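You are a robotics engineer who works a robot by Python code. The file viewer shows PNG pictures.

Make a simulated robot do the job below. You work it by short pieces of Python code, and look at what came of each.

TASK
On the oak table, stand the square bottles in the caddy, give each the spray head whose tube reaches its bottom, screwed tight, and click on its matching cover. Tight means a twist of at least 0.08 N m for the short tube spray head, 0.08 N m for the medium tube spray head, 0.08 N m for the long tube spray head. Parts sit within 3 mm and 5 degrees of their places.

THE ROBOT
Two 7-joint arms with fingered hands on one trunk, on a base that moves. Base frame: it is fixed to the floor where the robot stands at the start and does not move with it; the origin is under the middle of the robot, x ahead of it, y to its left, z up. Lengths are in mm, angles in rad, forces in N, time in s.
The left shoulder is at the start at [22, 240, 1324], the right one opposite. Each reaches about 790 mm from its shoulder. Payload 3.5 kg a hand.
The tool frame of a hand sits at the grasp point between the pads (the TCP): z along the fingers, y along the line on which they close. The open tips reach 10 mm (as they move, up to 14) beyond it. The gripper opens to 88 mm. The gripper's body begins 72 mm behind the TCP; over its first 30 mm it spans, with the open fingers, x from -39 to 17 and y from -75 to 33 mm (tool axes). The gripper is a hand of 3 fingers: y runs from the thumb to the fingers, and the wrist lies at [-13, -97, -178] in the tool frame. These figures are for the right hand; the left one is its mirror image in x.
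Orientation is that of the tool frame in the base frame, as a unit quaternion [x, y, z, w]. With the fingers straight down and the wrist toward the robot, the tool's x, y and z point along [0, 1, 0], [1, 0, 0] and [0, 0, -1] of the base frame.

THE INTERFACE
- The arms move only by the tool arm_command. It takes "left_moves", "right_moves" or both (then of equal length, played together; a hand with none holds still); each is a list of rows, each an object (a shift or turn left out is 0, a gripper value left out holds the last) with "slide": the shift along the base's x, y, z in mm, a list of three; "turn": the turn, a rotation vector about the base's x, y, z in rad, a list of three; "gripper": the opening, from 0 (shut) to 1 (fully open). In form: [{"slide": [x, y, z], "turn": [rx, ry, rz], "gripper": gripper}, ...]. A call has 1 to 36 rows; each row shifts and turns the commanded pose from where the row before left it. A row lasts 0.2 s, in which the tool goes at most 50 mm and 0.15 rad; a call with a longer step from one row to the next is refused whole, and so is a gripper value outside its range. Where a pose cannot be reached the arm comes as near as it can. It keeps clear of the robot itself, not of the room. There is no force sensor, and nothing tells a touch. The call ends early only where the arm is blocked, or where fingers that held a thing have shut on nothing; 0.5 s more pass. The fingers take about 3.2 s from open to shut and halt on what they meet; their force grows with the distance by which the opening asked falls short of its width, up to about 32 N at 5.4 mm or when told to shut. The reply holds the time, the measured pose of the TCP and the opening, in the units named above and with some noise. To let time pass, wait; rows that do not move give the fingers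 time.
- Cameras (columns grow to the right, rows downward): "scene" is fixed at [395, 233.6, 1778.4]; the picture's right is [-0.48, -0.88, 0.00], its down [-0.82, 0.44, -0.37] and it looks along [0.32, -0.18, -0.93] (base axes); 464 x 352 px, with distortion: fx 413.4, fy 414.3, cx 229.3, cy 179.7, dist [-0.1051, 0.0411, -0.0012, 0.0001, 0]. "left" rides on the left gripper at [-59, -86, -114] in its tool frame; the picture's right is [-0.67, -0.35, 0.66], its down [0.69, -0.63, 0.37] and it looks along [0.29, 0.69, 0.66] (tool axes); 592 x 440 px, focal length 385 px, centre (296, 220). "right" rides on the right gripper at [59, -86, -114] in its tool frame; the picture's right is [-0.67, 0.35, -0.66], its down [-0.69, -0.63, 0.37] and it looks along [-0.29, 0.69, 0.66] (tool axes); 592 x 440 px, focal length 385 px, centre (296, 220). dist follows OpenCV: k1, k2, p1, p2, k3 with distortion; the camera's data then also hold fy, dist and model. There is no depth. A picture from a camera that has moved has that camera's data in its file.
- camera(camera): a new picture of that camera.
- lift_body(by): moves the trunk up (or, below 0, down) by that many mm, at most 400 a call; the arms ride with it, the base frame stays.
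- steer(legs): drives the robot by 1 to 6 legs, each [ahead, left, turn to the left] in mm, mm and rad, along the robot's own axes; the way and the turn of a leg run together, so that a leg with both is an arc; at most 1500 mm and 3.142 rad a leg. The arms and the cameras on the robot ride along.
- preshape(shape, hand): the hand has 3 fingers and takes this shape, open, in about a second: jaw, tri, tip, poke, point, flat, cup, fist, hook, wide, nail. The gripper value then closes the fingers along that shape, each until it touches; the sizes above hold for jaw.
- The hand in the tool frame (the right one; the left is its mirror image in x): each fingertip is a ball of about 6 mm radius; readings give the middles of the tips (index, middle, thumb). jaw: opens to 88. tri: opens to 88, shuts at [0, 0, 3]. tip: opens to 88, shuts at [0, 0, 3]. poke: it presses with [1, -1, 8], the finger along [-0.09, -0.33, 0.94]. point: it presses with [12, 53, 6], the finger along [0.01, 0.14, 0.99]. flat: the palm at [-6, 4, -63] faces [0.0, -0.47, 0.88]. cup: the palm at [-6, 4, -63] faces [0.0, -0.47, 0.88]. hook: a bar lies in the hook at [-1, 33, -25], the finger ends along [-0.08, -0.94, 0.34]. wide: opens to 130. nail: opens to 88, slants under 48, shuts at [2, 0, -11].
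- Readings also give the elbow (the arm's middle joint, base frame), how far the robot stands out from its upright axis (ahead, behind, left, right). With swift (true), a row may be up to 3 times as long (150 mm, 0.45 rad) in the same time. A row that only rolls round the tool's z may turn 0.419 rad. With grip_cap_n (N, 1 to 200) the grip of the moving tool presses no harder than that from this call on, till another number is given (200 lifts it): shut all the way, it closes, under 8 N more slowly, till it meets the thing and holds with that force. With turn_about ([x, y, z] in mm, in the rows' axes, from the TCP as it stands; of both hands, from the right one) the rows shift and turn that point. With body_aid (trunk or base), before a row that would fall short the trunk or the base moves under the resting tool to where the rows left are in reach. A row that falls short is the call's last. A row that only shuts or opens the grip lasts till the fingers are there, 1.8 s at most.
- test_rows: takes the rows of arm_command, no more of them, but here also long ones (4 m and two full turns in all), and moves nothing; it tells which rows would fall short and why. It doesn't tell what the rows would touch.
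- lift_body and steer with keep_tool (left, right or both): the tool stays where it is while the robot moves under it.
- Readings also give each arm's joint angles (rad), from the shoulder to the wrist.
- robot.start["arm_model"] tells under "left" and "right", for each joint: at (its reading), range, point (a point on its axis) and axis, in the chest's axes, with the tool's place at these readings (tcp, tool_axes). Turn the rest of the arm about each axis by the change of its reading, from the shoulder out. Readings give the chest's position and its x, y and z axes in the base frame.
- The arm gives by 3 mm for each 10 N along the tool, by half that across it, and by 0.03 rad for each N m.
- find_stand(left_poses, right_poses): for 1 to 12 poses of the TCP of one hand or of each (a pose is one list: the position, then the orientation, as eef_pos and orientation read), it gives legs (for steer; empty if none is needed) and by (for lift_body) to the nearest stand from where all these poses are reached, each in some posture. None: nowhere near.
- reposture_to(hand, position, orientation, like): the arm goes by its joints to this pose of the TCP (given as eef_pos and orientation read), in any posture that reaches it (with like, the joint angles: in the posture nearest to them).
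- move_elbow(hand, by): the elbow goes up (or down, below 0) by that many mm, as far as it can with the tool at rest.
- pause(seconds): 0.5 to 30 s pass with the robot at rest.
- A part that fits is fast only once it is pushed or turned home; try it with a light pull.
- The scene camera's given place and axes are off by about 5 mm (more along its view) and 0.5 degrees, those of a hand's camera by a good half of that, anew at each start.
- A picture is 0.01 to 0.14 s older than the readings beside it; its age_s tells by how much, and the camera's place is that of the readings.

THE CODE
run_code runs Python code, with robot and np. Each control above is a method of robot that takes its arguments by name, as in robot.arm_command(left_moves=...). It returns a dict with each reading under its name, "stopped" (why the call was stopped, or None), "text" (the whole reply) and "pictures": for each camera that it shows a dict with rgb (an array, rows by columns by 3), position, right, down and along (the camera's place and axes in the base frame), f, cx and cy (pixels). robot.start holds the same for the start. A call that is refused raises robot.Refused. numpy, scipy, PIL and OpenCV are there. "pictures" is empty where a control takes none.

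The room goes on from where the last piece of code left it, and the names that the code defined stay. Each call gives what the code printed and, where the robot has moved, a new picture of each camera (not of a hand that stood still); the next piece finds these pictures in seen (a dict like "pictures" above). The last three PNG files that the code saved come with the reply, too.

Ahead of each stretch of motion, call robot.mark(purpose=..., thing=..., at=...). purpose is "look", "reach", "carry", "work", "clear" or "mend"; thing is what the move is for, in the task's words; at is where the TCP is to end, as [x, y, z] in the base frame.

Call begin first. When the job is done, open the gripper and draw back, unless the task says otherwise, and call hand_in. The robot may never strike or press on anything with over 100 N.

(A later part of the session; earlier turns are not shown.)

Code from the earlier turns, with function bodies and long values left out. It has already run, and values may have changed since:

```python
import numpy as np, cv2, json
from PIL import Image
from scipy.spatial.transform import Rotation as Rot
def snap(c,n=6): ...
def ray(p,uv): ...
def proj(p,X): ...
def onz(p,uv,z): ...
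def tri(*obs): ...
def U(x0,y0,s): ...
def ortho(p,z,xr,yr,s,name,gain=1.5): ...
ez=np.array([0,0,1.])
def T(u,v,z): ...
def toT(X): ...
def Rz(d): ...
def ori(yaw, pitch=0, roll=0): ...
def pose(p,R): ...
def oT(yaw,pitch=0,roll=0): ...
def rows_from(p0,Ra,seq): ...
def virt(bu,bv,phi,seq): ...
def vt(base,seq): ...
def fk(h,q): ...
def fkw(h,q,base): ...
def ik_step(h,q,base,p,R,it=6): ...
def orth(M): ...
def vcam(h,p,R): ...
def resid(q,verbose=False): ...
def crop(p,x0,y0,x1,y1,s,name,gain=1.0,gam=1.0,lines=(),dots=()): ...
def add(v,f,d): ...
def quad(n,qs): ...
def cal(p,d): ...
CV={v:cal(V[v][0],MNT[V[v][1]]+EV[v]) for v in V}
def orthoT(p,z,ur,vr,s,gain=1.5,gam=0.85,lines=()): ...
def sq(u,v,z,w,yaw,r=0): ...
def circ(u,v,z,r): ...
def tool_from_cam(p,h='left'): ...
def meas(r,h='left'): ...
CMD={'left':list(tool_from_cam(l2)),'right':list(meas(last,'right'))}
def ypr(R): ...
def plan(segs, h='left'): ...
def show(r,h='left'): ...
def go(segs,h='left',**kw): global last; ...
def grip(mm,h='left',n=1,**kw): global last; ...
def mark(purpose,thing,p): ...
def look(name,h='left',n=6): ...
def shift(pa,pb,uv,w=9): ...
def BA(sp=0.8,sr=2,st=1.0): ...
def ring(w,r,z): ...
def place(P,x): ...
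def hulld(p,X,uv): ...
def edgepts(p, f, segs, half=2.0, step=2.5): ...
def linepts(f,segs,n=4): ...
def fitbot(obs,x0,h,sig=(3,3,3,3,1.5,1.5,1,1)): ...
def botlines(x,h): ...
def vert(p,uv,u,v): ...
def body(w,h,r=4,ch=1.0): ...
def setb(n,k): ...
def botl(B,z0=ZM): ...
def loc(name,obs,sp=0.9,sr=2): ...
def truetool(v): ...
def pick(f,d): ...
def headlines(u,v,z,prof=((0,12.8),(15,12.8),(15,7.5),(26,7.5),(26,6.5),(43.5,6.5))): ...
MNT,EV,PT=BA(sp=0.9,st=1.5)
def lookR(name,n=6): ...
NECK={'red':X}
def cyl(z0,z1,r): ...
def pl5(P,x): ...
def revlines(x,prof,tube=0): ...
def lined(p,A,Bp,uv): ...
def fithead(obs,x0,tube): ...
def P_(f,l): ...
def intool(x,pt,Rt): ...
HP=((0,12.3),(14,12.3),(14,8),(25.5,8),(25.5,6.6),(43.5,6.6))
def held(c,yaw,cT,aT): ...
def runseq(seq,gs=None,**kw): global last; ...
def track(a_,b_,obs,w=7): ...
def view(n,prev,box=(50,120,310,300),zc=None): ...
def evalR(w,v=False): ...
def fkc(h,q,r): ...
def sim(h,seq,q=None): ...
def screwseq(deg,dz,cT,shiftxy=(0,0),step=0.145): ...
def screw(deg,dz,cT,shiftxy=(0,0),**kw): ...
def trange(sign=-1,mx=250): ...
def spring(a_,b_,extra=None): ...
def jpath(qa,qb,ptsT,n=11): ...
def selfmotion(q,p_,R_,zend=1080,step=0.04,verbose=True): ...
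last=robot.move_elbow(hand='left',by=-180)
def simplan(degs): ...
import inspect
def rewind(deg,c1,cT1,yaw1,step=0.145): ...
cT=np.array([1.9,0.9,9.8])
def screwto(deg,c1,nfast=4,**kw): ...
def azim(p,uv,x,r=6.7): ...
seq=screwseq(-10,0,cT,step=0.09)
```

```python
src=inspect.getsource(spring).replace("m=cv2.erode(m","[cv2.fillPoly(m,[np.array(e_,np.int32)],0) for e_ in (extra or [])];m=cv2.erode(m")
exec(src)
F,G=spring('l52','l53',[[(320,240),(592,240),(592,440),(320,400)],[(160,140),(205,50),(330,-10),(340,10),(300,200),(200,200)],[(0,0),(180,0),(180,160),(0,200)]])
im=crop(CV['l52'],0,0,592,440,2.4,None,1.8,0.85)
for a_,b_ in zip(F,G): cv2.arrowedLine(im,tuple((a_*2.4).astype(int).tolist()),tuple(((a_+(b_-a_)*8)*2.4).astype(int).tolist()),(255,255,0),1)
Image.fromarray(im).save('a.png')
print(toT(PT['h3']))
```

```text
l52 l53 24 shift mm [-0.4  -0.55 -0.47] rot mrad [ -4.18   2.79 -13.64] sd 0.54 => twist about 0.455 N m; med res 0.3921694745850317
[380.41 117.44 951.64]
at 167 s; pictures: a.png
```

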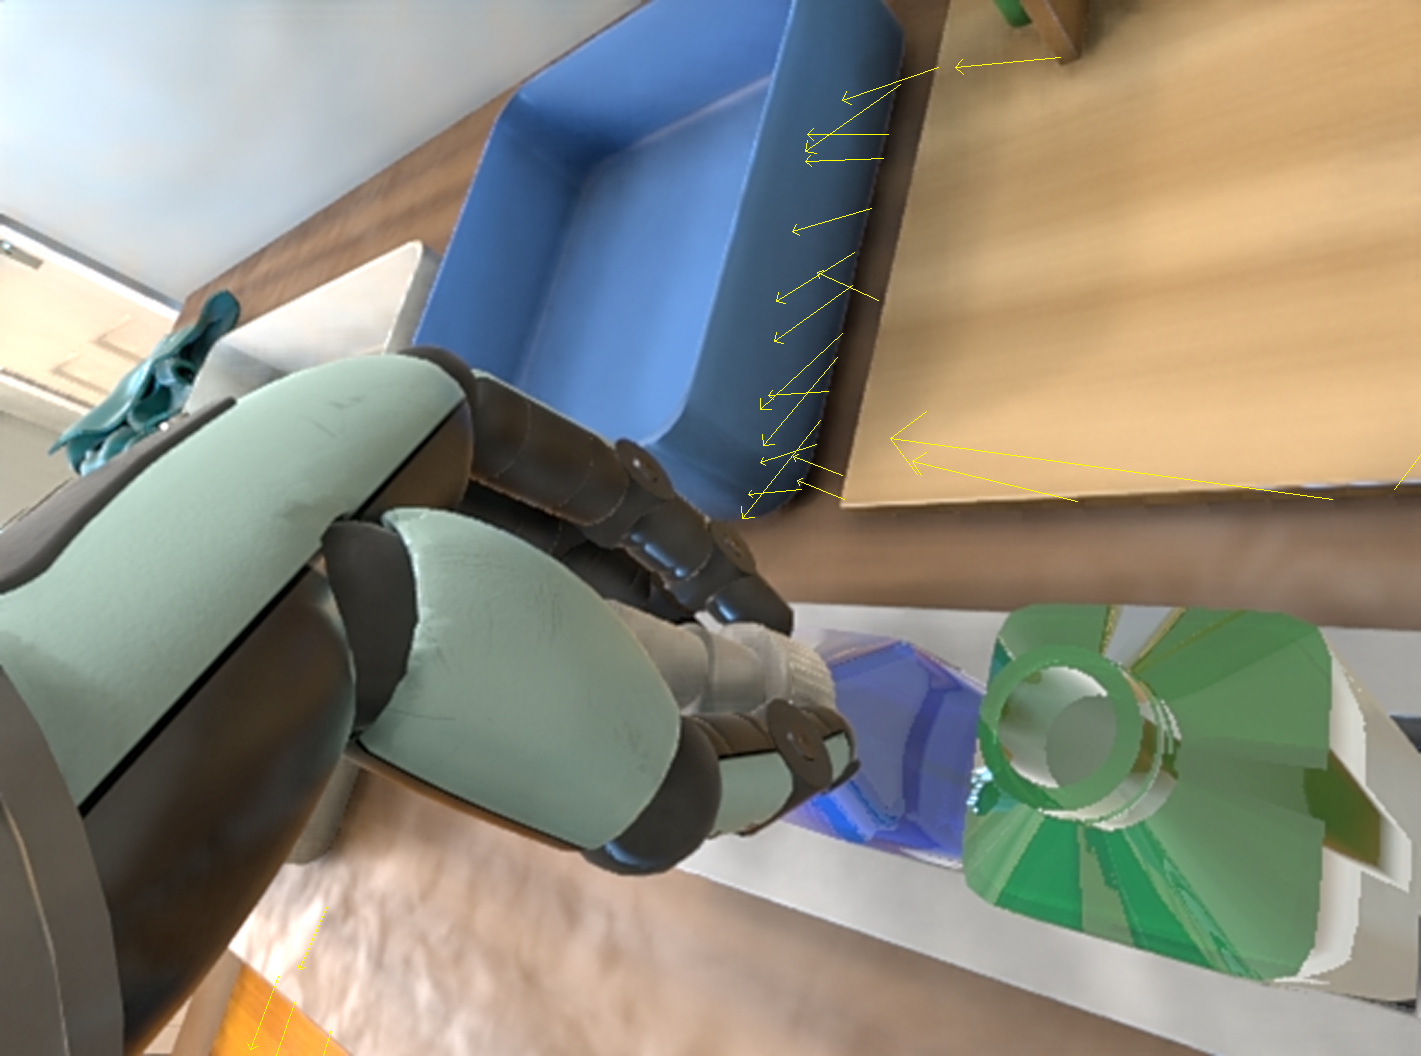

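```python
print([j['range'] for j in robot.start['arm_model']['left']['joints']] if 'joints' in robot.start['arm_model']['left'] else robot.start['arm_model']['left'].keys())
p0,Ra=CMD['left']
hu,hv=380.4,117.4
def trial(segs,q0=None,every=4):
    rows,seq=plan(segs);rs=sim('left',seq,q0)
    print(len(rows),'rows; max slide',max(np.linalg.norm(r['slide']) for r in rows).round(1),'max turn',max(np.linalg.norm(r['turn']) for r in rows).round(3))
    for i in list(range(0,len(seq),every))+[len(seq)-1]: print('  ',i,toT(seq[i][0]).round(),round(ypr(seq[i][1])[0]),rs[i][0],rs[i][1].round())
    return rows,seq,rs
def lin(segs):
    pass
rows,seq,rs=trial([dict(p=T(143.7,254.6,972),n=6),dict(spin=150,n=29,ov=5)])
```

```text
dict_keys(['at', 'range', 'point', 'axis', 'slides', 'tcp', 'tool_axes'])
30 rows; max slide 19.2 max turn 0.142
   0 [144. 255. 900.] 45 [ 0.82  0.96 -1.23  1.85  1.84 -2.46 -2.52] [ 164.  449. 1169.]
   4 [144. 255. 967.] 52 [ 1.03  1.07 -1.32  1.94  2.17 -2.51 -2.31] [ 181.  439. 1230.]
   8 [144. 255. 972.] 71 [ 1.12  1.06 -1.38  1.82  2.35 -2.43 -2.12] [ 182.  425. 1245.]
   12 [144. 255. 972.] 100 [ 1.15  1.07 -1.41  1.66  2.52 -2.28 -1.92] [ 183.  423. 1253.]
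   16 [144. 255. 972.] 132 [ 1.12  1.12 -1.39  1.55  2.63 -2.06 -1.71] [ 186.  441. 1255.]
   20 [144. 255. 972.] -198 [ 1.05  1.22 -1.34  1.55  2.66 -1.77 -1.54] [ 189.  475. 1259.]
   24 [144. 255. 972.] -176 [ 0.98  1.32 -1.3   1.62  2.62 -1.49 -1.4 ] [ 189.  507. 1265.]
   28 [144. 255. 972.] -165 [ 0.94  1.37 -1.29  1.67  2.6  -1.35 -1.34] [ 188.  522. 1270.]
   29 [144. 255. 972.] -165 [ 0.94  1.37 -1.29  1.67  2.59 -1.34 -1.33] [ 188.  523. 1270.]
at 167 s; pictures: none, as the robot has not moved
```

```python
print(robot.start['arm_model']['left']['range'])
def trap(n):
    w=np.ones(n);w[0]=w[-1]=0.5;return np.cumsum(w)/w.sum()
def ease(k,a,b): return (1-np.cos(np.pi*np.clip((k-a)/(b-a),0,1)))/2
def path(p1,zup,deg,R1,n,a,b,nz=6):
    p0,Ra=CMD['left'];s=np.r_[np.zeros(0),trap(n)];dR=Rot.from_matrix((Rz(deg)@Ra).T@R1).as_rotvec();seq=[]
    for k,x in enumerate(s,1):
        p_=p0+(p1-p0)*[1,1,0]*ease(k,a,b)+ez*((zup-p0[2])*ease(k,0,nz)+(p1[2]-zup)*ease(k,n-5,n))
        seq.append((p_,Rz(deg*x)@Ra@Rot.from_rotvec(dR*x).as_matrix()))
    return seq
def showsim(seq,q0=None,every=4):
    rs=sim('left',seq,q0)
    for i in list(range(0,len(seq),every))+[len(seq)-1]: print('  ',i,toT(seq[i][0]).round(),round(ypr(seq[i][1])[0]),rs[i][0],rs[i][1].round(),rs[i][2].round())
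    return rs
for a,b in((6,22),(14,31)):
    seq=path(T(hu,hv,968),972,250,oT(-65),32,a,b);print(a,b);rs=showsim(seq)
    print(robot.test_rows(left_moves=rows_from(*CMD['left'],seq))['text'][:300])
```

```text
[[-1.15192, 2.96706], [-0.40143, 2.56563], [-2.56563, 2.56563], [0.03491, 2.51327], [-2.86234, 2.86234], [-2.86234, 2.86234], [-3.00197, 3.00197]]
6 22
   0 [144. 255. 900.] 49 [ 0.84  0.96 -1.24  1.82  1.89 -2.45 -2.46] [ 165.  445. 1172.] [  71.  190. 1078.]
   4 [144. 255. 967.] 81 [ 1.11  1.05 -1.37  1.75  2.41 -2.4  -2.04] [ 181.  424. 1241.] [ 116.  161. 1145.]
   8 [164. 243. 972.] 114 [ 1.15  1.05 -1.38  1.48  2.6  -2.26 -1.86] [ 181.  419. 1249.] [ 191.  149. 1150.]
   12 [239. 199. 972.] 146 [ 1.21  0.85 -1.4   0.77  2.82 -2.3  -1.81] [ 161.  363. 1237.] [ 312.  134. 1150.]
   16 [328. 148. 972.] -182 [  5.4   -4.24 -15.45  -2.63   2.67  -5.44 -12.38] [ -65.  579. 1567.] [ -69.  299. 1635.]
   20 [378. 119. 972.] -150 [-22.99 -36.57  -2.45 -23.13  62.7   -5.58 -11.98] [ 155.  354. 1229.] [ 419.  241. 1248.]
   24 [380. 117. 972.] -117 [-23.   -37.15  -0.5  -23.68  63.61  -6.56  -9.49] [ -42.  771. 1342.] [-287.  665. 1236.]
   28 [380. 117. 971.] -85 [ 19.91 -61.93  24.08  19.41 102.81  -7.32 -44.63] [ 174.  417. 1216.] [ 376.  223. 1151.]
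   31 [380. 117. 968.] -65 [ 19.94 -61.8   23.83  19.73 102.51  -6.98 -44.03] [ 180.  423. 1236.] [ 351.  211. 1146.]
left hand would fall short: row 15, 16, 17, 18, 19, 20, 21 (row 15: joint 5 at its end (1 is at the shoulder); short by 26.0 mm and 0.14 rad; another posture of the arm reaches the last pose; with body_aid the robot looks for a place from which the rows are in reach)
left fingertips at the last pose
14 31
   0 [144. 255. 900.] 49 [ 0.84  0.96 -1.24  1.82  1.89 -2.45 -2.46] [ 165.  445. 1172.] [  71.  190. 1078.]
   4 [144. 255. 967.] 81 [ 1.11  1.05 -1.37  1.75  2.41 -2.4  -2.04] [ 181.  424. 1241.] [ 116.  161. 1145.]
   8 [144. 255. 972.] 114 [ 1.13  1.08 -1.38  1.6   2.58 -2.22 -1.81] [ 184.  429. 1251.] [ 171.  161. 1150.]
   12 [144. 255. 972.] 146 [ 1.07  1.16 -1.34  1.54  2.65 -1.96 -1.62] [ 187.  456. 1253.] [ 217.  190. 1150.]
   16 [161. 244. 972.] -182 [ 1.    1.25 -1.28  1.49  2.67 -1.65 -1.45] [ 189.  487. 1256.] [ 258.  228. 1150.]
   20 [230. 205. 972.] -150 [ 1.    1.21 -1.26  1.22  2.7  -1.44 -1.28] [ 188.  478. 1249.] [ 320.  243. 1150.]
   24 [315. 155. 972.] -117 [ 1.06  1.07 -1.27  0.83  2.68 -1.24 -1.07] [ 182.  434. 1237.] [ 371.  236. 1150.]
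   28 [372. 122. 971.] -85 [ 1.14  0.99 -1.4   0.68  2.54 -0.89 -0.71] [ 176.  405. 1238.] [ 377.  220. 1148.]
   31 [380. 117. 968.] -65 [ 1.25  1.04 -1.7   0.88  2.3  -0.55 -0.19] [ 181.  409. 1265.] [ 351.  211. 1146.]
every row is in reach
left fingertips at the last pose, as now bent (base frame): [[947.0, 147.0, 965.0], [956.0, 158.0, 965.0], [907.0, 186.0, 965.0]]
at 167 s; pictures: scene
```

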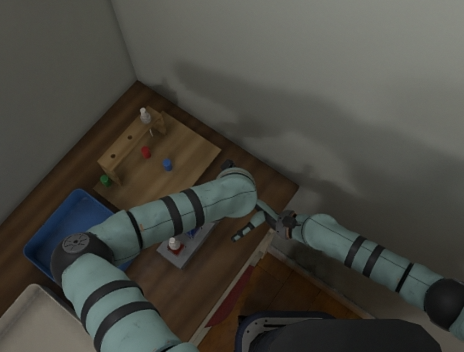

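```python
def chain(q0,start,steps,every=5):
    sv=CMD['left'];CMD['left']=list(start);q_=q0
    try:
        for name,segs in steps:
            seq=segs() if callable(segs) else plan(segs)[1]
            rs=sim('left',seq,q_);q_=rs[-1][0];Q=np.array([o[0] for o in rs]);CMD['left']=list(seq[-1])
            print(f'{name:10s}',len(seq),toT(seq[-1][0]).round(),round(ypr(seq[-1][1])[0]),q_,'elb',rs[-1][1].round(),'q6 max',Q[:,5].max().round(2),'min',Q[:,5].min().round(2),'q5',Q[:,4].max().round(2),'step',abs(np.diff(Q,axis=0)).max().round(2))
    finally: CMD['left']=sv
    return q_
for yg in(-65,-45,-25):
    seq=path(T(hu,hv,968),972,315+yg,oT(yg),36,14,32);rs=sim('left',seq);print('YG',yg,rs[-1][0],rs[-1][1],max(o[0][5] for o in rs))
    chain(rs[-1][0],seq[-1],[('down',[dict(p=T(hu,hv,919))]),('up',[dict(p=T(hu,hv,1022))]),('carry',[dict(p=T(142.3,195.4,1020),R=oT(0),n=14)]),('lower',[dict(p=T(142.3,195.4,916),R=oT(25),n=8)]),
      ('s1',lambda:screwseq(-355,0,cT)),('rew',lambda:screwseq(220,0,cT)),('s2',lambda:screwseq(-205,0,cT))])
```

```text
YG -65 [ 1.13  0.39 -1.86 -0.49  3.19 -1.23 -0.61] [  74.49  288.6  1152.42] -1.2136617290936877
down       2 [380. 117. 919.] -65 [ 1.07  0.44 -1.89 -0.31  3.19 -1.05 -0.68] elb [  84.  306. 1142.] q6 max -1.05 min -1.15 q5 3.19 step 0.1
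up         4 [ 380.  117. 1022.] -65 [ 1.2   0.38 -1.85 -0.6   3.19 -1.4  -0.53] elb [  72.  273. 1173.] q6 max -1.11 min -1.4 q5 3.19 step 0.13
carry      14 [ 142.  195. 1020.] 0 [ 1.1  -0.68 -1.91 -1.76  2.28 -1.31  0.64] elb [-232.  252. 1136.] q6 max -1.31 min -1.46 q5 3.18 step 0.15
lower      8 [142. 195. 916.] 25 [ 0.98 -0.63 -1.82 -1.43  1.94 -1.22  1.38] elb [-222.  259. 1119.] q6 max -1.21 min -1.3 q5 2.27 step 0.15
s1         44 [142. 195. 916.] 30 [ 0.74 -0.52 -2.29 -1.38  4.48 -4.71 -2.43] elb [-197.  298. 1065.] q6 max -0.99 min -4.71 q5 4.48 step 0.24
rew        28 [141. 199. 916.] -110 [ 0.74 -0.16 -2.01 -1.42  3.95 -2.22 -0.9 ] elb [ -96.  307. 1043.] q6 max -2.22 min -4.66 q5 4.44 step 0.11
s2         26 [143. 196. 916.] 45 [ 0.85 -0.49 -2.17 -1.27  4.31 -4.56 -2.25] elb [-184.  278. 1080.] q6 max -2.28 min -4.56 q5 4.31 step 0.12
YG -45 [ 1.53  0.97 -2.3   1.02  2.03 -0.29  0.61] [ 170.12  372.57 1314.03] -0.29177377072187843
down       2 [380. 117. 919.] -45 [ 1.39  0.89 -2.22  0.89  2.06 -0.26  0.54] elb [ 166.  364. 1270.] q6 max -0.26 min -0.27 q5 2.06 step 0.08
up         4 [ 380.  117. 1022.] -45 [ 1.67  1.04 -2.32  1.12  2.05 -0.38  0.63] elb [ 170.  386. 1352.] q6 max -0.26 min -0.38 q5 2.05 step 0.11
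carry      14 [ 142.  195. 1020.] 0 [ 2.31 -0.17 -3.25  2.12  2.75  0.15  1.69] elb [-136.  200. 1420.] q6 max 0.33 min -0.36 q5 2.75 step 0.58
lower      8 [142. 195. 916.] 25 [ 1.99 -0.24 -3.28  1.79  3.1  -0.23  2.03] elb [-112.  178. 1332.] q6 max 0.14 min -0.23 q5 3.1 step 0.07
s1         44 [142. 195. 916.] 30 [ 1.81 -0.6  -3.75  1.76  1.01  0.61 -2.26] elb [-184.  189. 1254.] q6 max 2.13 min -0.16 q5 3.05 step 0.17
rew        28 [141. 199. 916.] -110 [ 1.49 -0.25 -4.03  1.8   1.68  2.06  0.01] elb [ -60.  195. 1212.] q6 max 2.15 min 0.69 q5 1.68 step 0.15
s2         26 [143. 196. 916.] 45 [ 1.72 -0.61 -3.91  1.66  0.84  0.9  -2.02] elb [-177.  191. 1237.] q6 max 2.17 min 0.9 q5 1.63 step 0.13
YG -25 [ 1.66  0.81 -2.6   1.05  1.81 -0.36  1.41] [ 148.11  329.77 1331.75] -0.30817402875175215
down       2 [380. 117. 919.] -25 [ 1.52  0.74 -2.58  0.92  1.81 -0.31  1.41] elb [ 145.  321. 1287.] q6 max -0.31 min -0.33 q5 1.81 step 0.07
up         4 [ 380.  117. 1022.] -25 [ 1.79  0.89 -2.58  1.14  1.87 -0.45  1.35] elb [ 149.  346. 1371.] q6 max -0.32 min -0.45 q5 1.87 step 0.1
carry      14 [ 142.  195. 1020.] 0 [ 2.23  0.57 -2.78  2.12  1.41 -0.84  3.07] elb [  44.  285. 1475.] q6 max -0.37 min -0.84 q5 1.85 step 0.25
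lower      8 [142. 195. 916.] 25 [ 1.91  0.39 -2.73  1.79  1.81 -0.88  3.2 ] elb [  47.  233. 1373.] q6 max -0.84 min -0.88 q5 1.81 step 0.08
s1         44 [142. 195. 916.] 30 [ 2.   -0.11 -3.16  1.75 -3.59 -0.36  2.49] elb [ -79.  182. 1348.] q6 max -0.36 min -1.45 q5 1.72 step 0.29
rew        28 [141. 199. 916.] -110 [ 1.78  0.92 -2.8   1.79 -1.5  -0.53  3.48] elb [ 155.  358. 1370.] q6 max -0.44 min -1.45 q5 -1.5 step 0.14
s2         26 [143. 196. 916.] 45 [ 1.97  0.   -3.09  1.64 -3.44 -0.62  2.61] elb [ -47.  189. 1353.] q6 max -0.58 min -1.44 q5 -1.6 step 0.15
at 167 s; pictures: none, as the robot has not moved
```

```python
def elbowto(q,p,R,by):
    q=np.array(q,float);z0=fkc('left',q,last)[2][3][2]
    for _ in range(600):
        p1,R1,P,A=fkc('left',q,last);J=np.r_[np.cross(A,p1-P).T/300,A.T];nv=np.linalg.svd(J)[2][-1]
        dz=(fkc('left',q+nv*1e-3,last)[2][3][2]-P[3][2])/1e-3
        if (P[3][2]-z0-by)*np.sign(by)>=0 or abs(dz)<8: break
        q=sim('left',[(p,R)],q+nv*0.02*np.sign(dz)*np.sign(by))[0][0]
    return q,toT(P[3])
seq=path(T(hu,hv,968),972,250,oT(-65),32,14,31);rs=sim('left',seq)
for by in(-60,-100,-140,-175):
    q1,e1=elbowto(rs[-1][0],*seq[-1],by);print('BY',by,q1,e1)
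    chain(q1,seq[-1],[('down',[dict(p=T(hu,hv,919))]),('up',[dict(p=T(hu,hv,1022))]),('carry',[dict(p=T(142.3,195.4,1020),R=oT(0),n=14)]),('lower',[dict(p=T(142.3,195.4,916),R=oT(25),n=8)]),
      ('s1',lambda:screwseq(-355,0,cT)),('rew',lambda:screwseq(220,0,cT)),('s2',lambda:screwseq(-205,0,cT))])
```

```text
BY -60 [ 0.93  0.97 -0.9   0.87  1.72 -0.87  0.02] [ 173.3   428.84 1203.93]
down       2 [380. 117. 919.] -65 [ 0.9   0.86 -0.88  0.7   1.73 -0.8  -0.15] elb [ 160.  409. 1179.] q6 max -0.8 min -0.83 q5 1.73 step 0.1
up         4 [ 380.  117. 1022.] -65 [ 0.99  1.06 -0.91  0.98  1.74 -0.98  0.13] elb [ 182.  441. 1231.] q6 max -0.82 min -0.98 q5 1.74 step 0.11
carry      14 [ 142.  195. 1020.] 0 [ 1.08  1.15 -1.25  2.15  1.61 -2.23  2.98] elb [ 187.  452. 1254.] q6 max -0.94 min -2.23 q5 1.72 step 0.31
lower      8 [142. 195. 916.] 25 [ 1.    0.91 -1.39  1.82  1.64 -2.25  3.38] elb [ 166.  408. 1196.] q6 max -2.24 min -2.26 q5 1.64 step 0.08
s1         44 [142. 195. 916.] 30 [ 1.98  0.1  -2.98  1.75 -1.23  0.56 -0.49] elb [ -26.  197. 1368.] q6 max 1.43 min -2.22 q5 1.58 step 0.3
rew        28 [141. 199. 916.] -110 [ 1.61  1.16 -2.44  1.8   0.96  0.2   0.44] elb [ 182.  427. 1344.] q6 max 1.43 min 0.2 q5 0.96 step 0.16
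s2         26 [143. 196. 916.] 45 [ 1.94  0.2  -2.9   1.64 -1.08  0.77 -0.6 ] elb [   2.  207. 1365.] q6 max 1.43 min 0.3 q5 0.88 step 0.16
BY -100 [ 0.81  0.83 -0.42  0.86  1.42 -1.1   0.02] [ 156.65  421.5  1163.87]
down       2 [380. 117. 919.] -65 [ 0.81  0.74 -0.42  0.69  1.41 -0.98 -0.15] elb [ 145.  404. 1150.] q6 max -0.98 min -1.04 q5 1.41 step 0.1
up         4 [ 380.  117. 1022.] -65 [ 0.84  0.9  -0.41  0.97  1.47 -1.23  0.14] elb [ 167.  431. 1184.] q6 max -1.01 min -1.23 q5 1.47 step 0.11
carry      14 [ 142.  195. 1020.] 0 [ 0.69  0.95 -0.75  2.14  1.72 -2.73  3.05] elb [ 160.  468. 1155.] q6 max -1.23 min -2.73 q5 1.72 step 0.28
lower      8 [142. 195. 916.] 25 [ 0.67  0.78 -0.93  1.81  1.64 -2.69  3.43] elb [ 133.  440. 1115.] q6 max -2.69 min -2.74 q5 1.72 step 0.08
s1         44 [142. 195. 916.] 30 [ 0.98  0.89 -1.34  1.78  1.71 -2.32 -2.81] elb [ 163.  406. 1188.] q6 max -0.34 min -2.65 q5 2.63 step 0.52
rew        28 [141. 199. 916.] -110 [ 1.03  1.35 -1.61  1.81  1.9  -0.36 -0.48] elb [ 189.  511. 1272.] q6 max -0.36 min -2.35 q5 2.62 step 0.22
s2         26 [143. 196. 916.] 45 [ 1.04  0.85 -1.37  1.67  1.91 -2.36 -2.58] elb [ 159.  388. 1195.] q6 max -0.43 min -2.36 q5 2.62 step 0.22
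BY -140 [ 0.78  0.54  0.24  0.86  0.98 -1.38 -0.11] [ 120.72  381.18 1124.6 ]
down       2 [380. 117. 919.] -65 [ 0.79  0.52  0.23  0.69  0.95 -1.19 -0.26] elb [ 117.  375. 1123.] q6 max -1.19 min -1.29 q5 0.97 step 0.1
up         4 [ 380.  117. 1022.] -65 [ 0.82  0.57  0.26  0.97  1.03 -1.56  0.01] elb [ 128.  380. 1136.] q6 max -1.25 min -1.56 q5 1.03 step 0.13
carry      14 [ 142.  195. 1020.] 0 [ 0.35 -0.14  0.09  2.12  0.22 -2.45  1.51] elb [ -90.  373. 1005.] q6 max -1.57 min -2.45 q5 1.02 step 0.18
lower      8 [142. 195. 916.] 25 [ 0.28 -0.18  0.08  1.79 -0.04 -2.25  1.95] elb [-110.  386.  999.] q6 max -2.25 min -2.44 q5 0.21 step 0.08
s1         44 [142. 195. 916.] 30 [ 0.68  0.76 -0.92  1.77  2.44 -3.49 -2.02] elb [ 131.  434. 1114.] q6 max -1.31 min -3.49 q5 2.56 step 0.18
rew        28 [141. 199. 916.] -110 [ 0.21  0.88 -0.3   1.78  1.61 -1.29 -0.25] elb [ 109.  563. 1090.] q6 max -1.29 min -3.44 q5 2.55 step 0.14
s2         26 [143. 196. 916.] 45 [ 0.76  0.74 -0.97  1.66  2.42 -3.29 -1.96] elb [ 134.  413. 1126.] q6 max -1.32 min -3.29 q5 2.55 step 0.14
BY -175 [ 0.81  0.46  0.43  0.86  0.85 -1.43 -0.18] [ 109.76  364.71 1120.74]
down       2 [380. 117. 919.] -65 [ 0.81  0.46  0.41  0.69  0.82 -1.24 -0.31] elb [ 109.  364. 1120.] q6 max -1.24 min -1.34 q5 0.83 step 0.1
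up         4 [ 380.  117. 1022.] -65 [ 0.85  0.48  0.45  0.97  0.89 -1.62 -0.06] elb [ 115.  359. 1132.] q6 max -1.3 min -1.62 q5 0.89 step 0.14
carry      14 [ 142.  195. 1020.] 0 [ 0.38 -0.3   0.2   2.12 -0.04 -2.24  1.24] elb [-126.  349. 1016.] q6 max -1.63 min -2.24 q5 0.88 step 0.15
lower      8 [142. 195. 916.] 25 [ 0.3  -0.34  0.23  1.79 -0.31 -2.05  1.73] elb [-144.  362. 1011.] q6 max -2.05 min -2.23 q5 -0.05 step 0.09
s1         44 [142. 195. 916.] 30 [ 0.74  0.8  -1.    1.78  2.62 -3.6  -1.85] elb [ 140.  429. 1130.] q6 max -1.62 min -3.6 q5 2.68 step 0.13
rew        28 [141. 199. 916.] -110 [ 0.16  0.55  0.01  1.78  1.55 -1.7  -0.25] elb [  49.  530. 1030.] q6 max -1.7 min -3.56 q5 2.68 step 0.1
s2         26 [143. 196. 916.] 45 [ 0.8   0.77 -1.02  1.67  2.63 -3.45 -1.76] elb [ 139.  411. 1136.] q6 max -1.72 min -3.45 q5 2.68 step 0.11
at 167 s; pictures: none, as the robot has not moved
```

```python
mark('reach','long tube spray head',T(hu,hv,919.3))
Rg=oT(-65);pg=T(hu,hv,919.3)-Rg@np.array([1.5,-0.3,0])
seq=path(pg+ez*(970-919.3),974,250,Rg,32,14,31)
runseq(seq)
p=look('l54');
crop(p,160,120,592,440,3.2,'a.png',1.8,0.85,dots=[np.array([PT[k] for k in PT if 'neck' not in k])],lines=revlines([hu,hv,908.3,0,0],HP))
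for k,v in PT.items():
    uv=np.ravel(proj(p,v))
    if 0<uv[0]<592 and 0<uv[1]<440: print(k,uv)
```

```text
t 173.8 stopped None | T [379.1  115.68 969.6 ] ypr [-65.09   0.36  -0.04] | cmd [379.17 116.49 970.  ] [-65.  -0.   0.] | w 41.9
  tips [[-5.5, 27.8, 2.7], [8.8, 27.1, 3.5], [0.1, -27.8, 3.1]] q [1.115, 1.063, -1.37, 0.929, 1.976, -0.665, -0.012] elbow [ 181.01  426.23 1246.2 ] chest [162.7, 114.7, 1280.4]
h3 [339.02 301.37]
matFR [397.44 257.65]
rackFR [346.27 274.36]
rackNR [416.2  250.54]
redcov [496.   423.84]
redneck [523.05 198.48]
t3 [455.58 346.97]
at 174 s; pictures: scene, left, a.png
```

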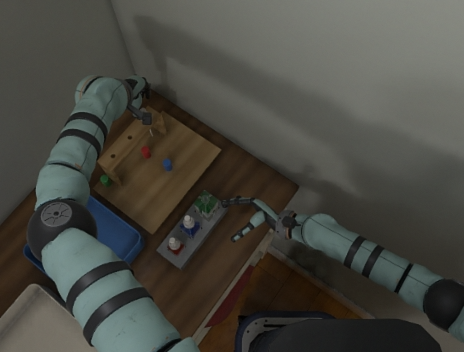

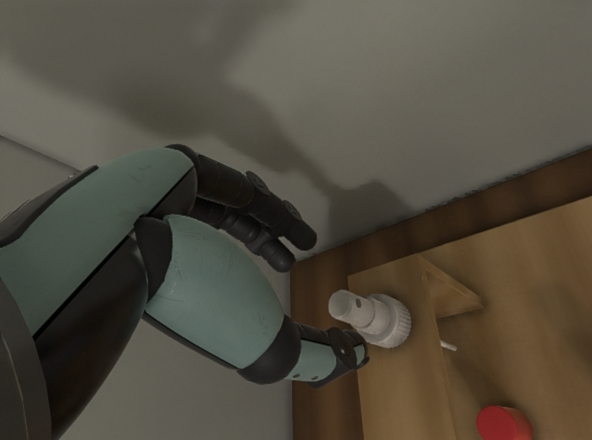

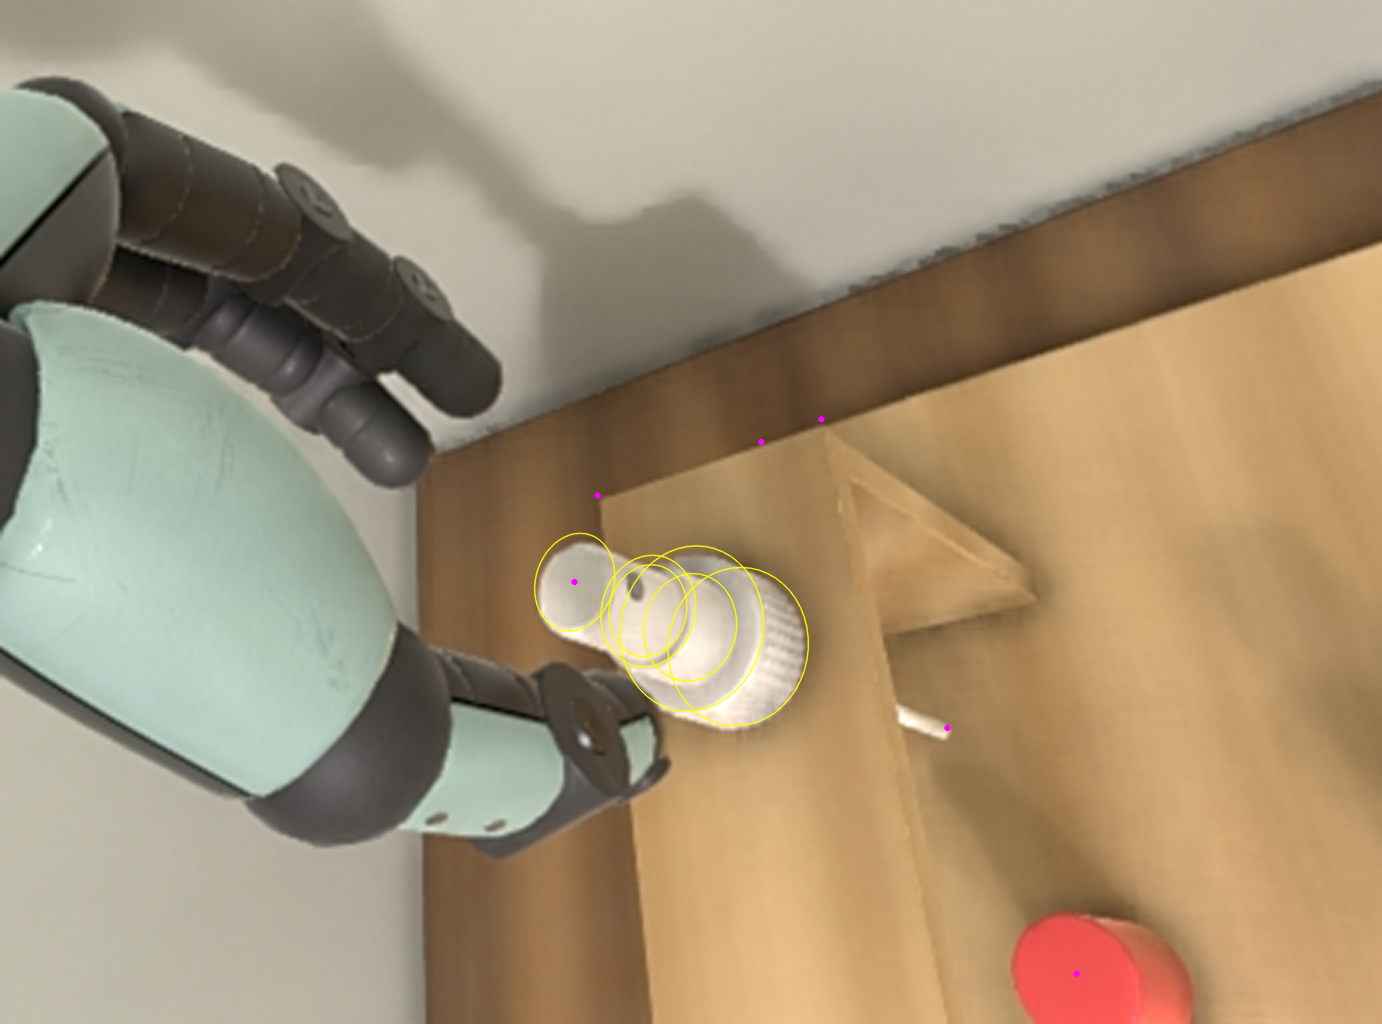

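```python
qn=np.array(last['left_joint angles'])
for by in(-95,-105,-115):
    q1,e1=elbowto(qn,*CMD['left'],by);print('BY',by,q1,e1)
    chain(q1,CMD['left'],[('down',[dict(p=T(hu,hv,919))]),('up',[dict(p=T(hu,hv,1022))]),('carry',[dict(p=T(142.3,195.4,1020),R=oT(0),n=14)]),('lower',[dict(p=T(142.3,195.4,916),R=oT(25),n=8)]),
      ('s1',lambda:screwseq(-355,0,cT)),('rew',lambda:screwseq(220,0,cT)),('s2',lambda:screwseq(-205,0,cT))])
```

```text
BY -95 [ 0.78  0.75 -0.23  0.88  1.3  -1.19  0.01] [ 148.45  414.76 1149.51]
down       2 [380. 117. 919.] -65 [ 0.79  0.68 -0.24  0.7   1.28 -1.04 -0.16] elb [ 138.  399. 1140.] q6 max -1.04 min -1.12 q5 1.29 step 0.1
up         4 [ 380.  117. 1022.] -65 [ 0.81  0.81 -0.22  0.97  1.35 -1.33  0.12] elb [ 158.  421. 1166.] q6 max -1.09 min -1.33 q5 1.35 step 0.11
carry      14 [ 142.  195. 1020.] 0 [ 0.36  0.18 -0.11  2.12  1.28 -3.27  2.58] elb [  -9.  417. 1009.] q6 max -1.33 min -3.27 q5 1.36 step 0.34
lower      8 [142. 195. 916.] 25 [ 0.34  0.32 -0.35  1.79  1.15 -2.98  3.04] elb [  17.  440. 1015.] q6 max -2.98 min -3.26 q5 1.27 step 0.09
s1         44 [142. 195. 916.] 30 [ 0.89  0.87 -1.22  1.78  1.72 -2.44 -2.79] elb [ 158.  415. 1168.] q6 max -0.44 min -2.89 q5 2.59 step 0.41
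rew        28 [141. 199. 916.] -110 [ 0.89  1.34 -1.42  1.81  1.82 -0.45 -0.4 ] elb [ 187.  525. 1253.] q6 max -0.45 min -2.47 q5 2.58 step 0.22
s2         26 [143. 196. 916.] 45 [ 0.98  0.84 -1.29  1.67  1.92 -2.46 -2.54] elb [ 157.  394. 1181.] q6 max -0.51 min -2.46 q5 2.59 step 0.23
BY -105 [ 0.77  0.69 -0.09  0.88  1.21 -1.26 -0.02] [ 140.36  406.31 1139.47]
down       2 [380. 117. 919.] -65 [ 0.78  0.63 -0.09  0.7   1.18 -1.1  -0.19] elb [ 132.  393. 1133.] q6 max -1.1 min -1.18 q5 1.19 step 0.1
up         4 [ 380.  117. 1022.] -65 [ 0.8   0.74 -0.07  0.97  1.26 -1.41  0.1 ] elb [ 150.  411. 1154.] q6 max -1.15 min -1.41 q5 1.26 step 0.11
carry      14 [ 142.  195. 1020.] 0 [ 0.35  0.13 -0.08  2.12  0.84 -2.88  2.14] elb [ -22.  411. 1006.] q6 max -1.41 min -2.88 q5 1.25 step 0.24
lower      8 [142. 195. 916.] 25 [ 0.29  0.12 -0.18  1.79  0.59 -2.66  2.52] elb [-35. 424. 998.] q6 max -2.66 min -2.87 q5 0.83 step 0.07
s1         44 [142. 195. 916.] 30 [ 0.64  0.72 -0.86  1.77  1.8  -2.91 -2.65] elb [ 123.  436. 1102.] q6 max -0.71 min -2.91 q5 2.52 step 0.3
rew        28 [141. 199. 916.] -110 [ 0.56  1.26 -0.96  1.81  1.72 -0.71 -0.31] elb [ 172.  551. 1203.] q6 max -0.71 min -2.88 q5 2.52 step 0.2
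s2         26 [143. 196. 916.] 45 [ 0.82  0.78 -1.06  1.67  2.01 -2.78 -2.4 ] elb [ 143.  409. 1142.] q6 max -0.75 min -2.78 q5 2.52 step 0.21
BY -115 [ 0.77  0.61  0.09  0.88  1.09 -1.33 -0.06] [ 130.03  394.   1129.72]
down       2 [380. 117. 919.] -65 [ 0.78  0.57  0.08  0.7   1.06 -1.15 -0.22] elb [ 124.  385. 1127.] q6 max -1.15 min -1.25 q5 1.07 step 0.1
up         4 [ 380.  117. 1022.] -65 [ 0.8   0.65  0.11  0.97  1.14 -1.49  0.06] elb [ 139.  395. 1143.] q6 max -1.21 min -1.49 q5 1.14 step 0.13
carry      14 [ 142.  195. 1020.] 0 [ 0.35 -0.02  0.01  2.12  0.47 -2.63  1.77] elb [ -58.  392. 1003.] q6 max -1.5 min -2.63 q5 1.13 step 0.21
lower      8 [142. 195. 916.] 25 [ 0.28 -0.05 -0.04  1.79  0.21 -2.43  2.18] elb [-78. 404. 995.] q6 max -2.43 min -2.62 q5 0.46 step 0.08
s1         44 [142. 195. 916.] 30 [ 0.63  0.71 -0.84  1.77  2.21 -3.34 -2.23] elb [ 121.  437. 1099.] q6 max -1.03 min -3.34 q5 2.51 step 0.22
rew        28 [141. 199. 916.] -110 [ 0.34  1.11 -0.61  1.79  1.66 -0.98 -0.27] elb [ 149.  565. 1150.] q6 max -0.98 min -3.28 q5 2.5 step 0.17
s2         26 [143. 196. 916.] 45 [ 0.75  0.73 -0.95  1.66  2.2  -3.08 -2.17] elb [ 133.  414. 1124.] q6 max -1.01 min -3.08 q5 2.5 step 0.18
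at 174 s; pictures: none, as the robot has not moved
```

```python
r=robot.move_elbow(hand='left',by=-113);last=r;show(r)
go([dict(p=pg+ez*12,n=5)])
p=look('l55');
crop(p,160,120,592,440,3.2,'a.png',1.8,0.85,dots=[np.array([PT[k] for k in PT if 'neck' not in k])])
```

```text
t 175.6 stopped None | T [377.34 114.3  969.8 ] ypr [-65.09   0.21  -0.1 ] | cmd [379.17 116.49 970.  ] [-65.  -0.   0.] | w 41.9
  tips [[-5.5, 27.8, 2.7], [8.8, 27.1, 3.5], [0.1, -27.8, 3.1]] q [0.752, 0.67, -0.04, 0.908, 1.18, -1.288, -0.007] elbow [ 138.37  406.45 1135.9 ] chest [164.5, 114.6, 1280.2]
t 177.0 stopped None | T [378.93 115.32 931.3 ] ypr [-65.09   0.26   0.01] | cmd [379.17 116.49 931.3 ] [-65.  -0.   0.] | w 41.9
  tips [[-5.5, 27.8, 2.7], [8.8, 27.1, 3.5], [0.1, -27.8, 3.1]] q [0.752, 0.634, -0.051, 0.789, 1.155, -1.161, -0.124] elbow [ 132.83  398.23 1130.8 ] chest [164.3, 114.5, 1280.2]
at 177 s; pictures: scene, left, a.png
```

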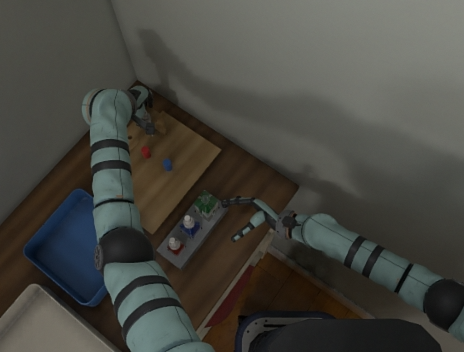

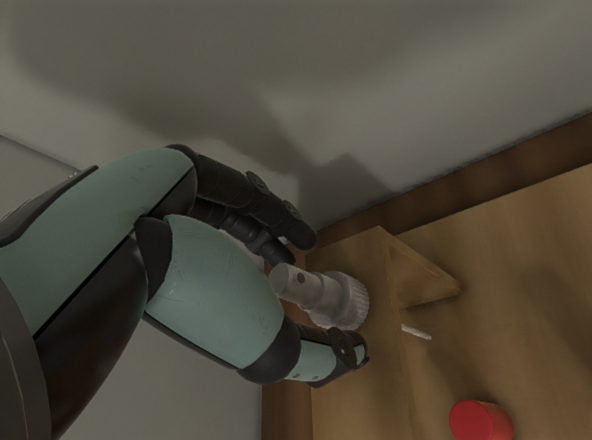

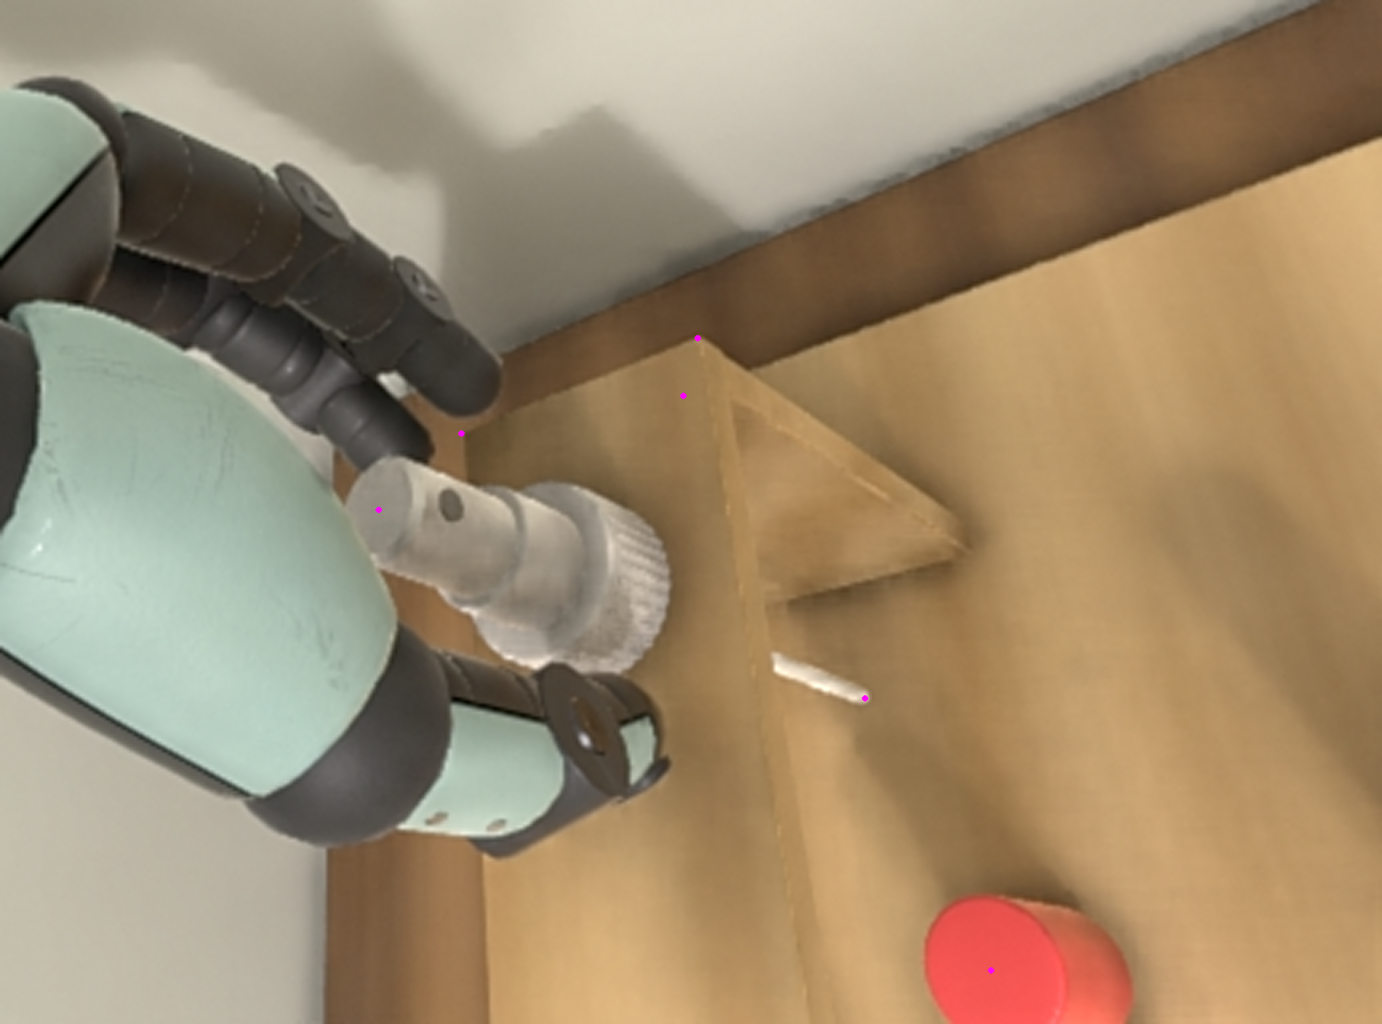

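```python
f=U(160,120,3.2)
p=loc('l55',pick(f,{'rackNR':(702,337),'rackFR':(464,434),'h3':(383,508),'t3':(865,697),'redcov':(995,972)}),sp=1.5,sr=4)
pt,Rt=truetool('l55');print(toT(pt),ypr(Rt))
assert np.linalg.norm(pt-CMD['left'][0])<3.5
CMD['left']=[pt,CMD['left'][1]]
pg=T(hu,hv,919.3)-Rg@np.array([1.8,0,0])
go([dict(p=pg,n=4,g=30)])
grip(0,grip_cap_n=12)
p=look('l56');
crop(p,160,120,592,440,3.2,'a.png',1.8,0.85,dots=[np.array([PT[k] for k in PT if 'neck' not in k])])
```

```text
l55 loc [-0.85  0.28  0.46  0.84  1.8  -1.23] rms 0.32
[380.05 116.2  931.68] [-65.12   0.19  -0.25]
t 178.3 stopped None | T [378.18 117.01 919.3 ] ypr [-65.09   0.26   0.01] | cmd [378.77 116.64 919.3 ] [-65.  -0.   0.] | w 28.2
  tips [[-5.5, 20.7, 3.0], [8.8, 20.8, 4.2], [-0.7, -21.8, 3.2]] q [0.749, 0.62, -0.054, 0.761, 1.147, -1.126, -0.152] elbow [ 130.26  398.89 1125.9 ] chest [164.6, 114.8, 1280.2]
t 179.6 stopped None | T [378.13 116.92 919.8 ] ypr [-65.09   0.36  -0.04] | cmd [378.77 116.64 919.3 ] [-65.  -0.   0.] | w 16.3
  tips [[-4.8, 13.5, 2.5], [10.3, 15.8, 4.0], [-1.1, -14.9, 2.3]] q [0.75, 0.621, -0.054, 0.761, 1.147, -1.126, -0.154] elbow [ 130.62  396.84 1124.3 ] chest [164.3, 114.6, 1280.2]
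at 180 s; pictures: scene, left, a.png
```

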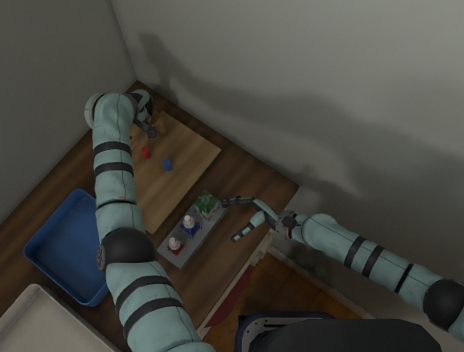

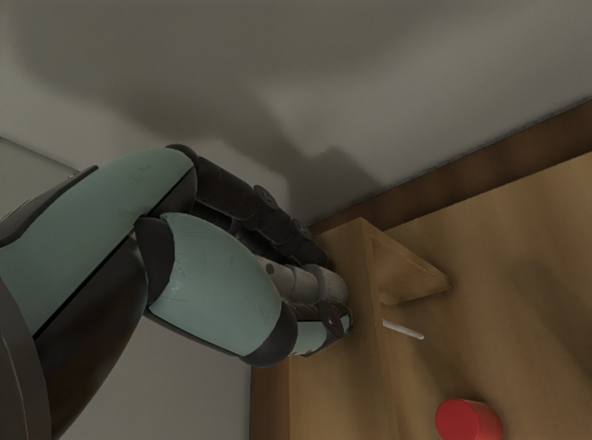

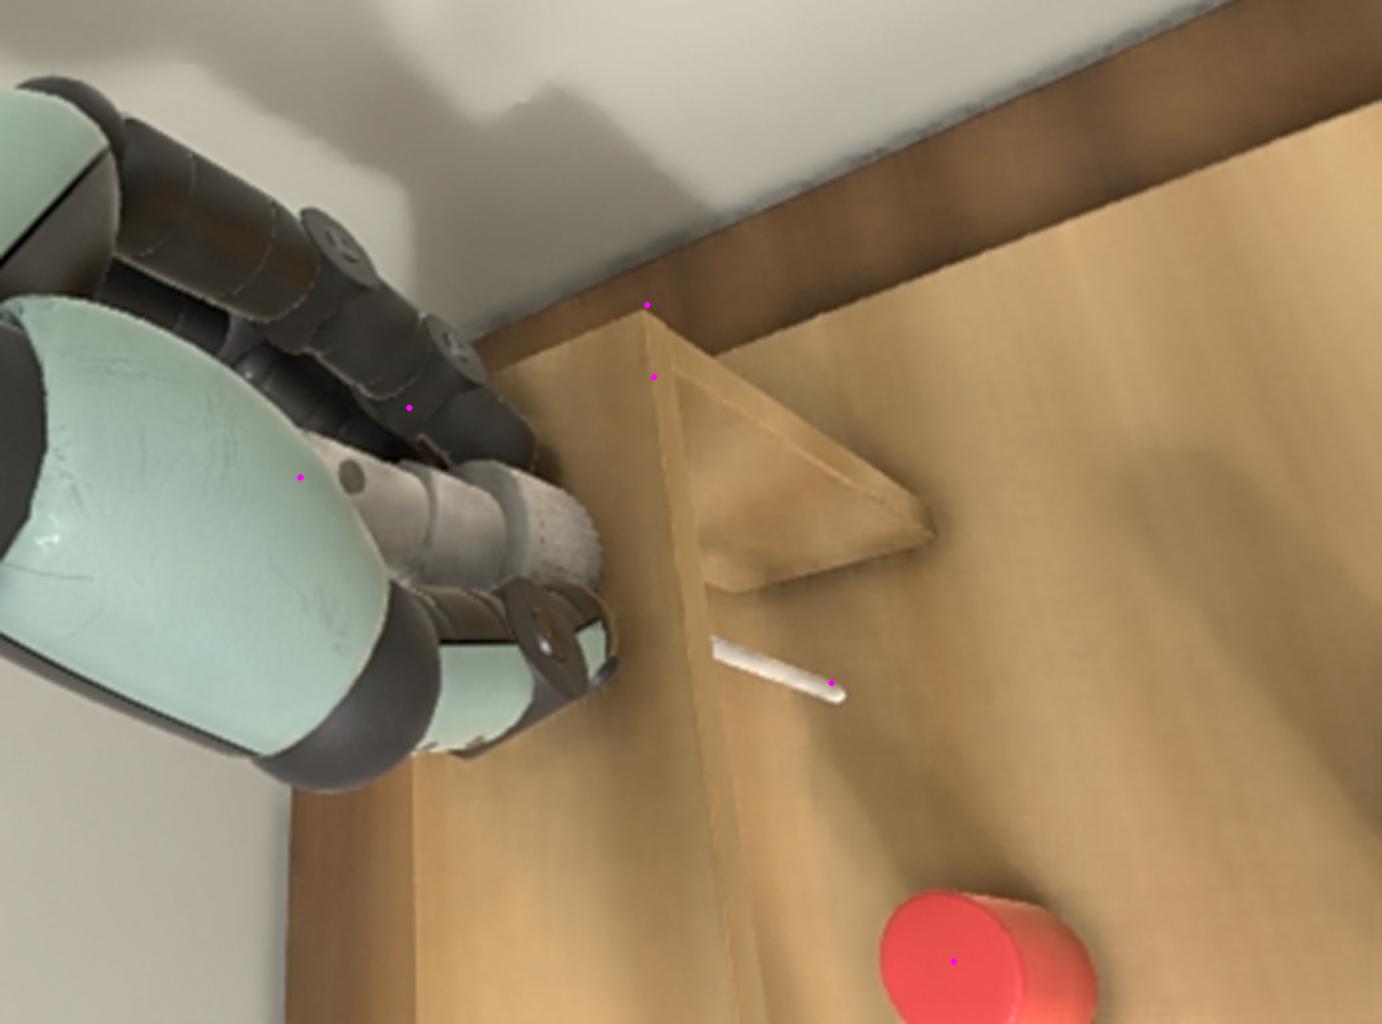

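```python
NG=NECK['green']
mark('carry','long tube spray head',NG+ez*4)
cT=np.array([1.5,0,11.]);R1=oT(0)
p0=CMD['left'][0]
go([dict(p=p0+ez*106,n=8),dict(p=NG+ez*(85+10)-R1@cT,R=R1,n=14,ov=1)])
p=look('l57');q=lookR('r57')
crop(p,160,120,592,440,3.2,'a.png',1.8,0.85,dots=[np.array([PT[k] for k in PT if 'neck' not in k])])
crop(q,0,0,400,300,3.5,'b.png',2.0,0.8)
for k,v in PT.items():
    uv=np.ravel(proj(p,v))
    if 0<uv[0]<592 and 0<uv[1]<440: print(k,uv)
```

```text
t 184.2 stopped None | T [ 140.22  192.98 1017.6 ] ypr [-0.23  0.41 -0.01] | cmd [ 142.29  193.87 1018.11] [0. 0. 0.] | w 16.7
  tips [[-4.8, 13.7, 3.1], [10.2, 13.5, 3.2], [0.1, -14.5, 1.9]] q [0.344, 0.051, -0.049, 2.119, 0.623, -2.735, 1.936] elbow [ -44.    400.41 1004.5 ] chest [161.1, 114.6, 1279.8]
right cam drift px {'cadFR': (1.8, 0.1), 'LNL': (1.3, -1.2), 'MFR': (1.4, -1.1), 'MNL': (1.8, -2.0), 'SNL': (2.2, -2.1)}
LFL [433.83 342.05]
LFR [478.07 307.94]
LNL [469.99 394.45]
LNR [520.95 358.6 ]
MFL [381.71 387.7 ]
MFR [415.78 360.94]
MNL [405.89 433.03]
MNR [444.22 406.1 ]
SFL [338.79 424.34]
SFR [365.17 404.76]
bluecov [394.77 189.18]
blueneck [439.07 139.85]
blueneck2 [367.07 389.54]
cadFL [316.47 411.6 ]
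cadFR [480.62 281.86]
cadNR [556.99 365.17]
cadNRb [566.32 370.49]
greencov [278.5  215.46]
greenneck [261.9  212.54]
h1 [235.14 149.94]
h2 [274.7  102.82]
h3 [318.22  51.18]
matFL [273.69 231.68]
matFR [432.34  66.32]
matNL [334.8  362.01]
matNR [582.25 155.84]
rackFL [242.35 179.56]
rackFR [358.93  46.15]
rackNR [381.37  61.09]
redcov [359.12 157.27]
redneck [447.57  81.27]
redneck2 [322.97 430.66]
t1 [308.33 195.81]
t2 [335.87 152.63]
t3 [389.94 126.88]
at 184 s; pictures: scene, left, a.png, b.png
```

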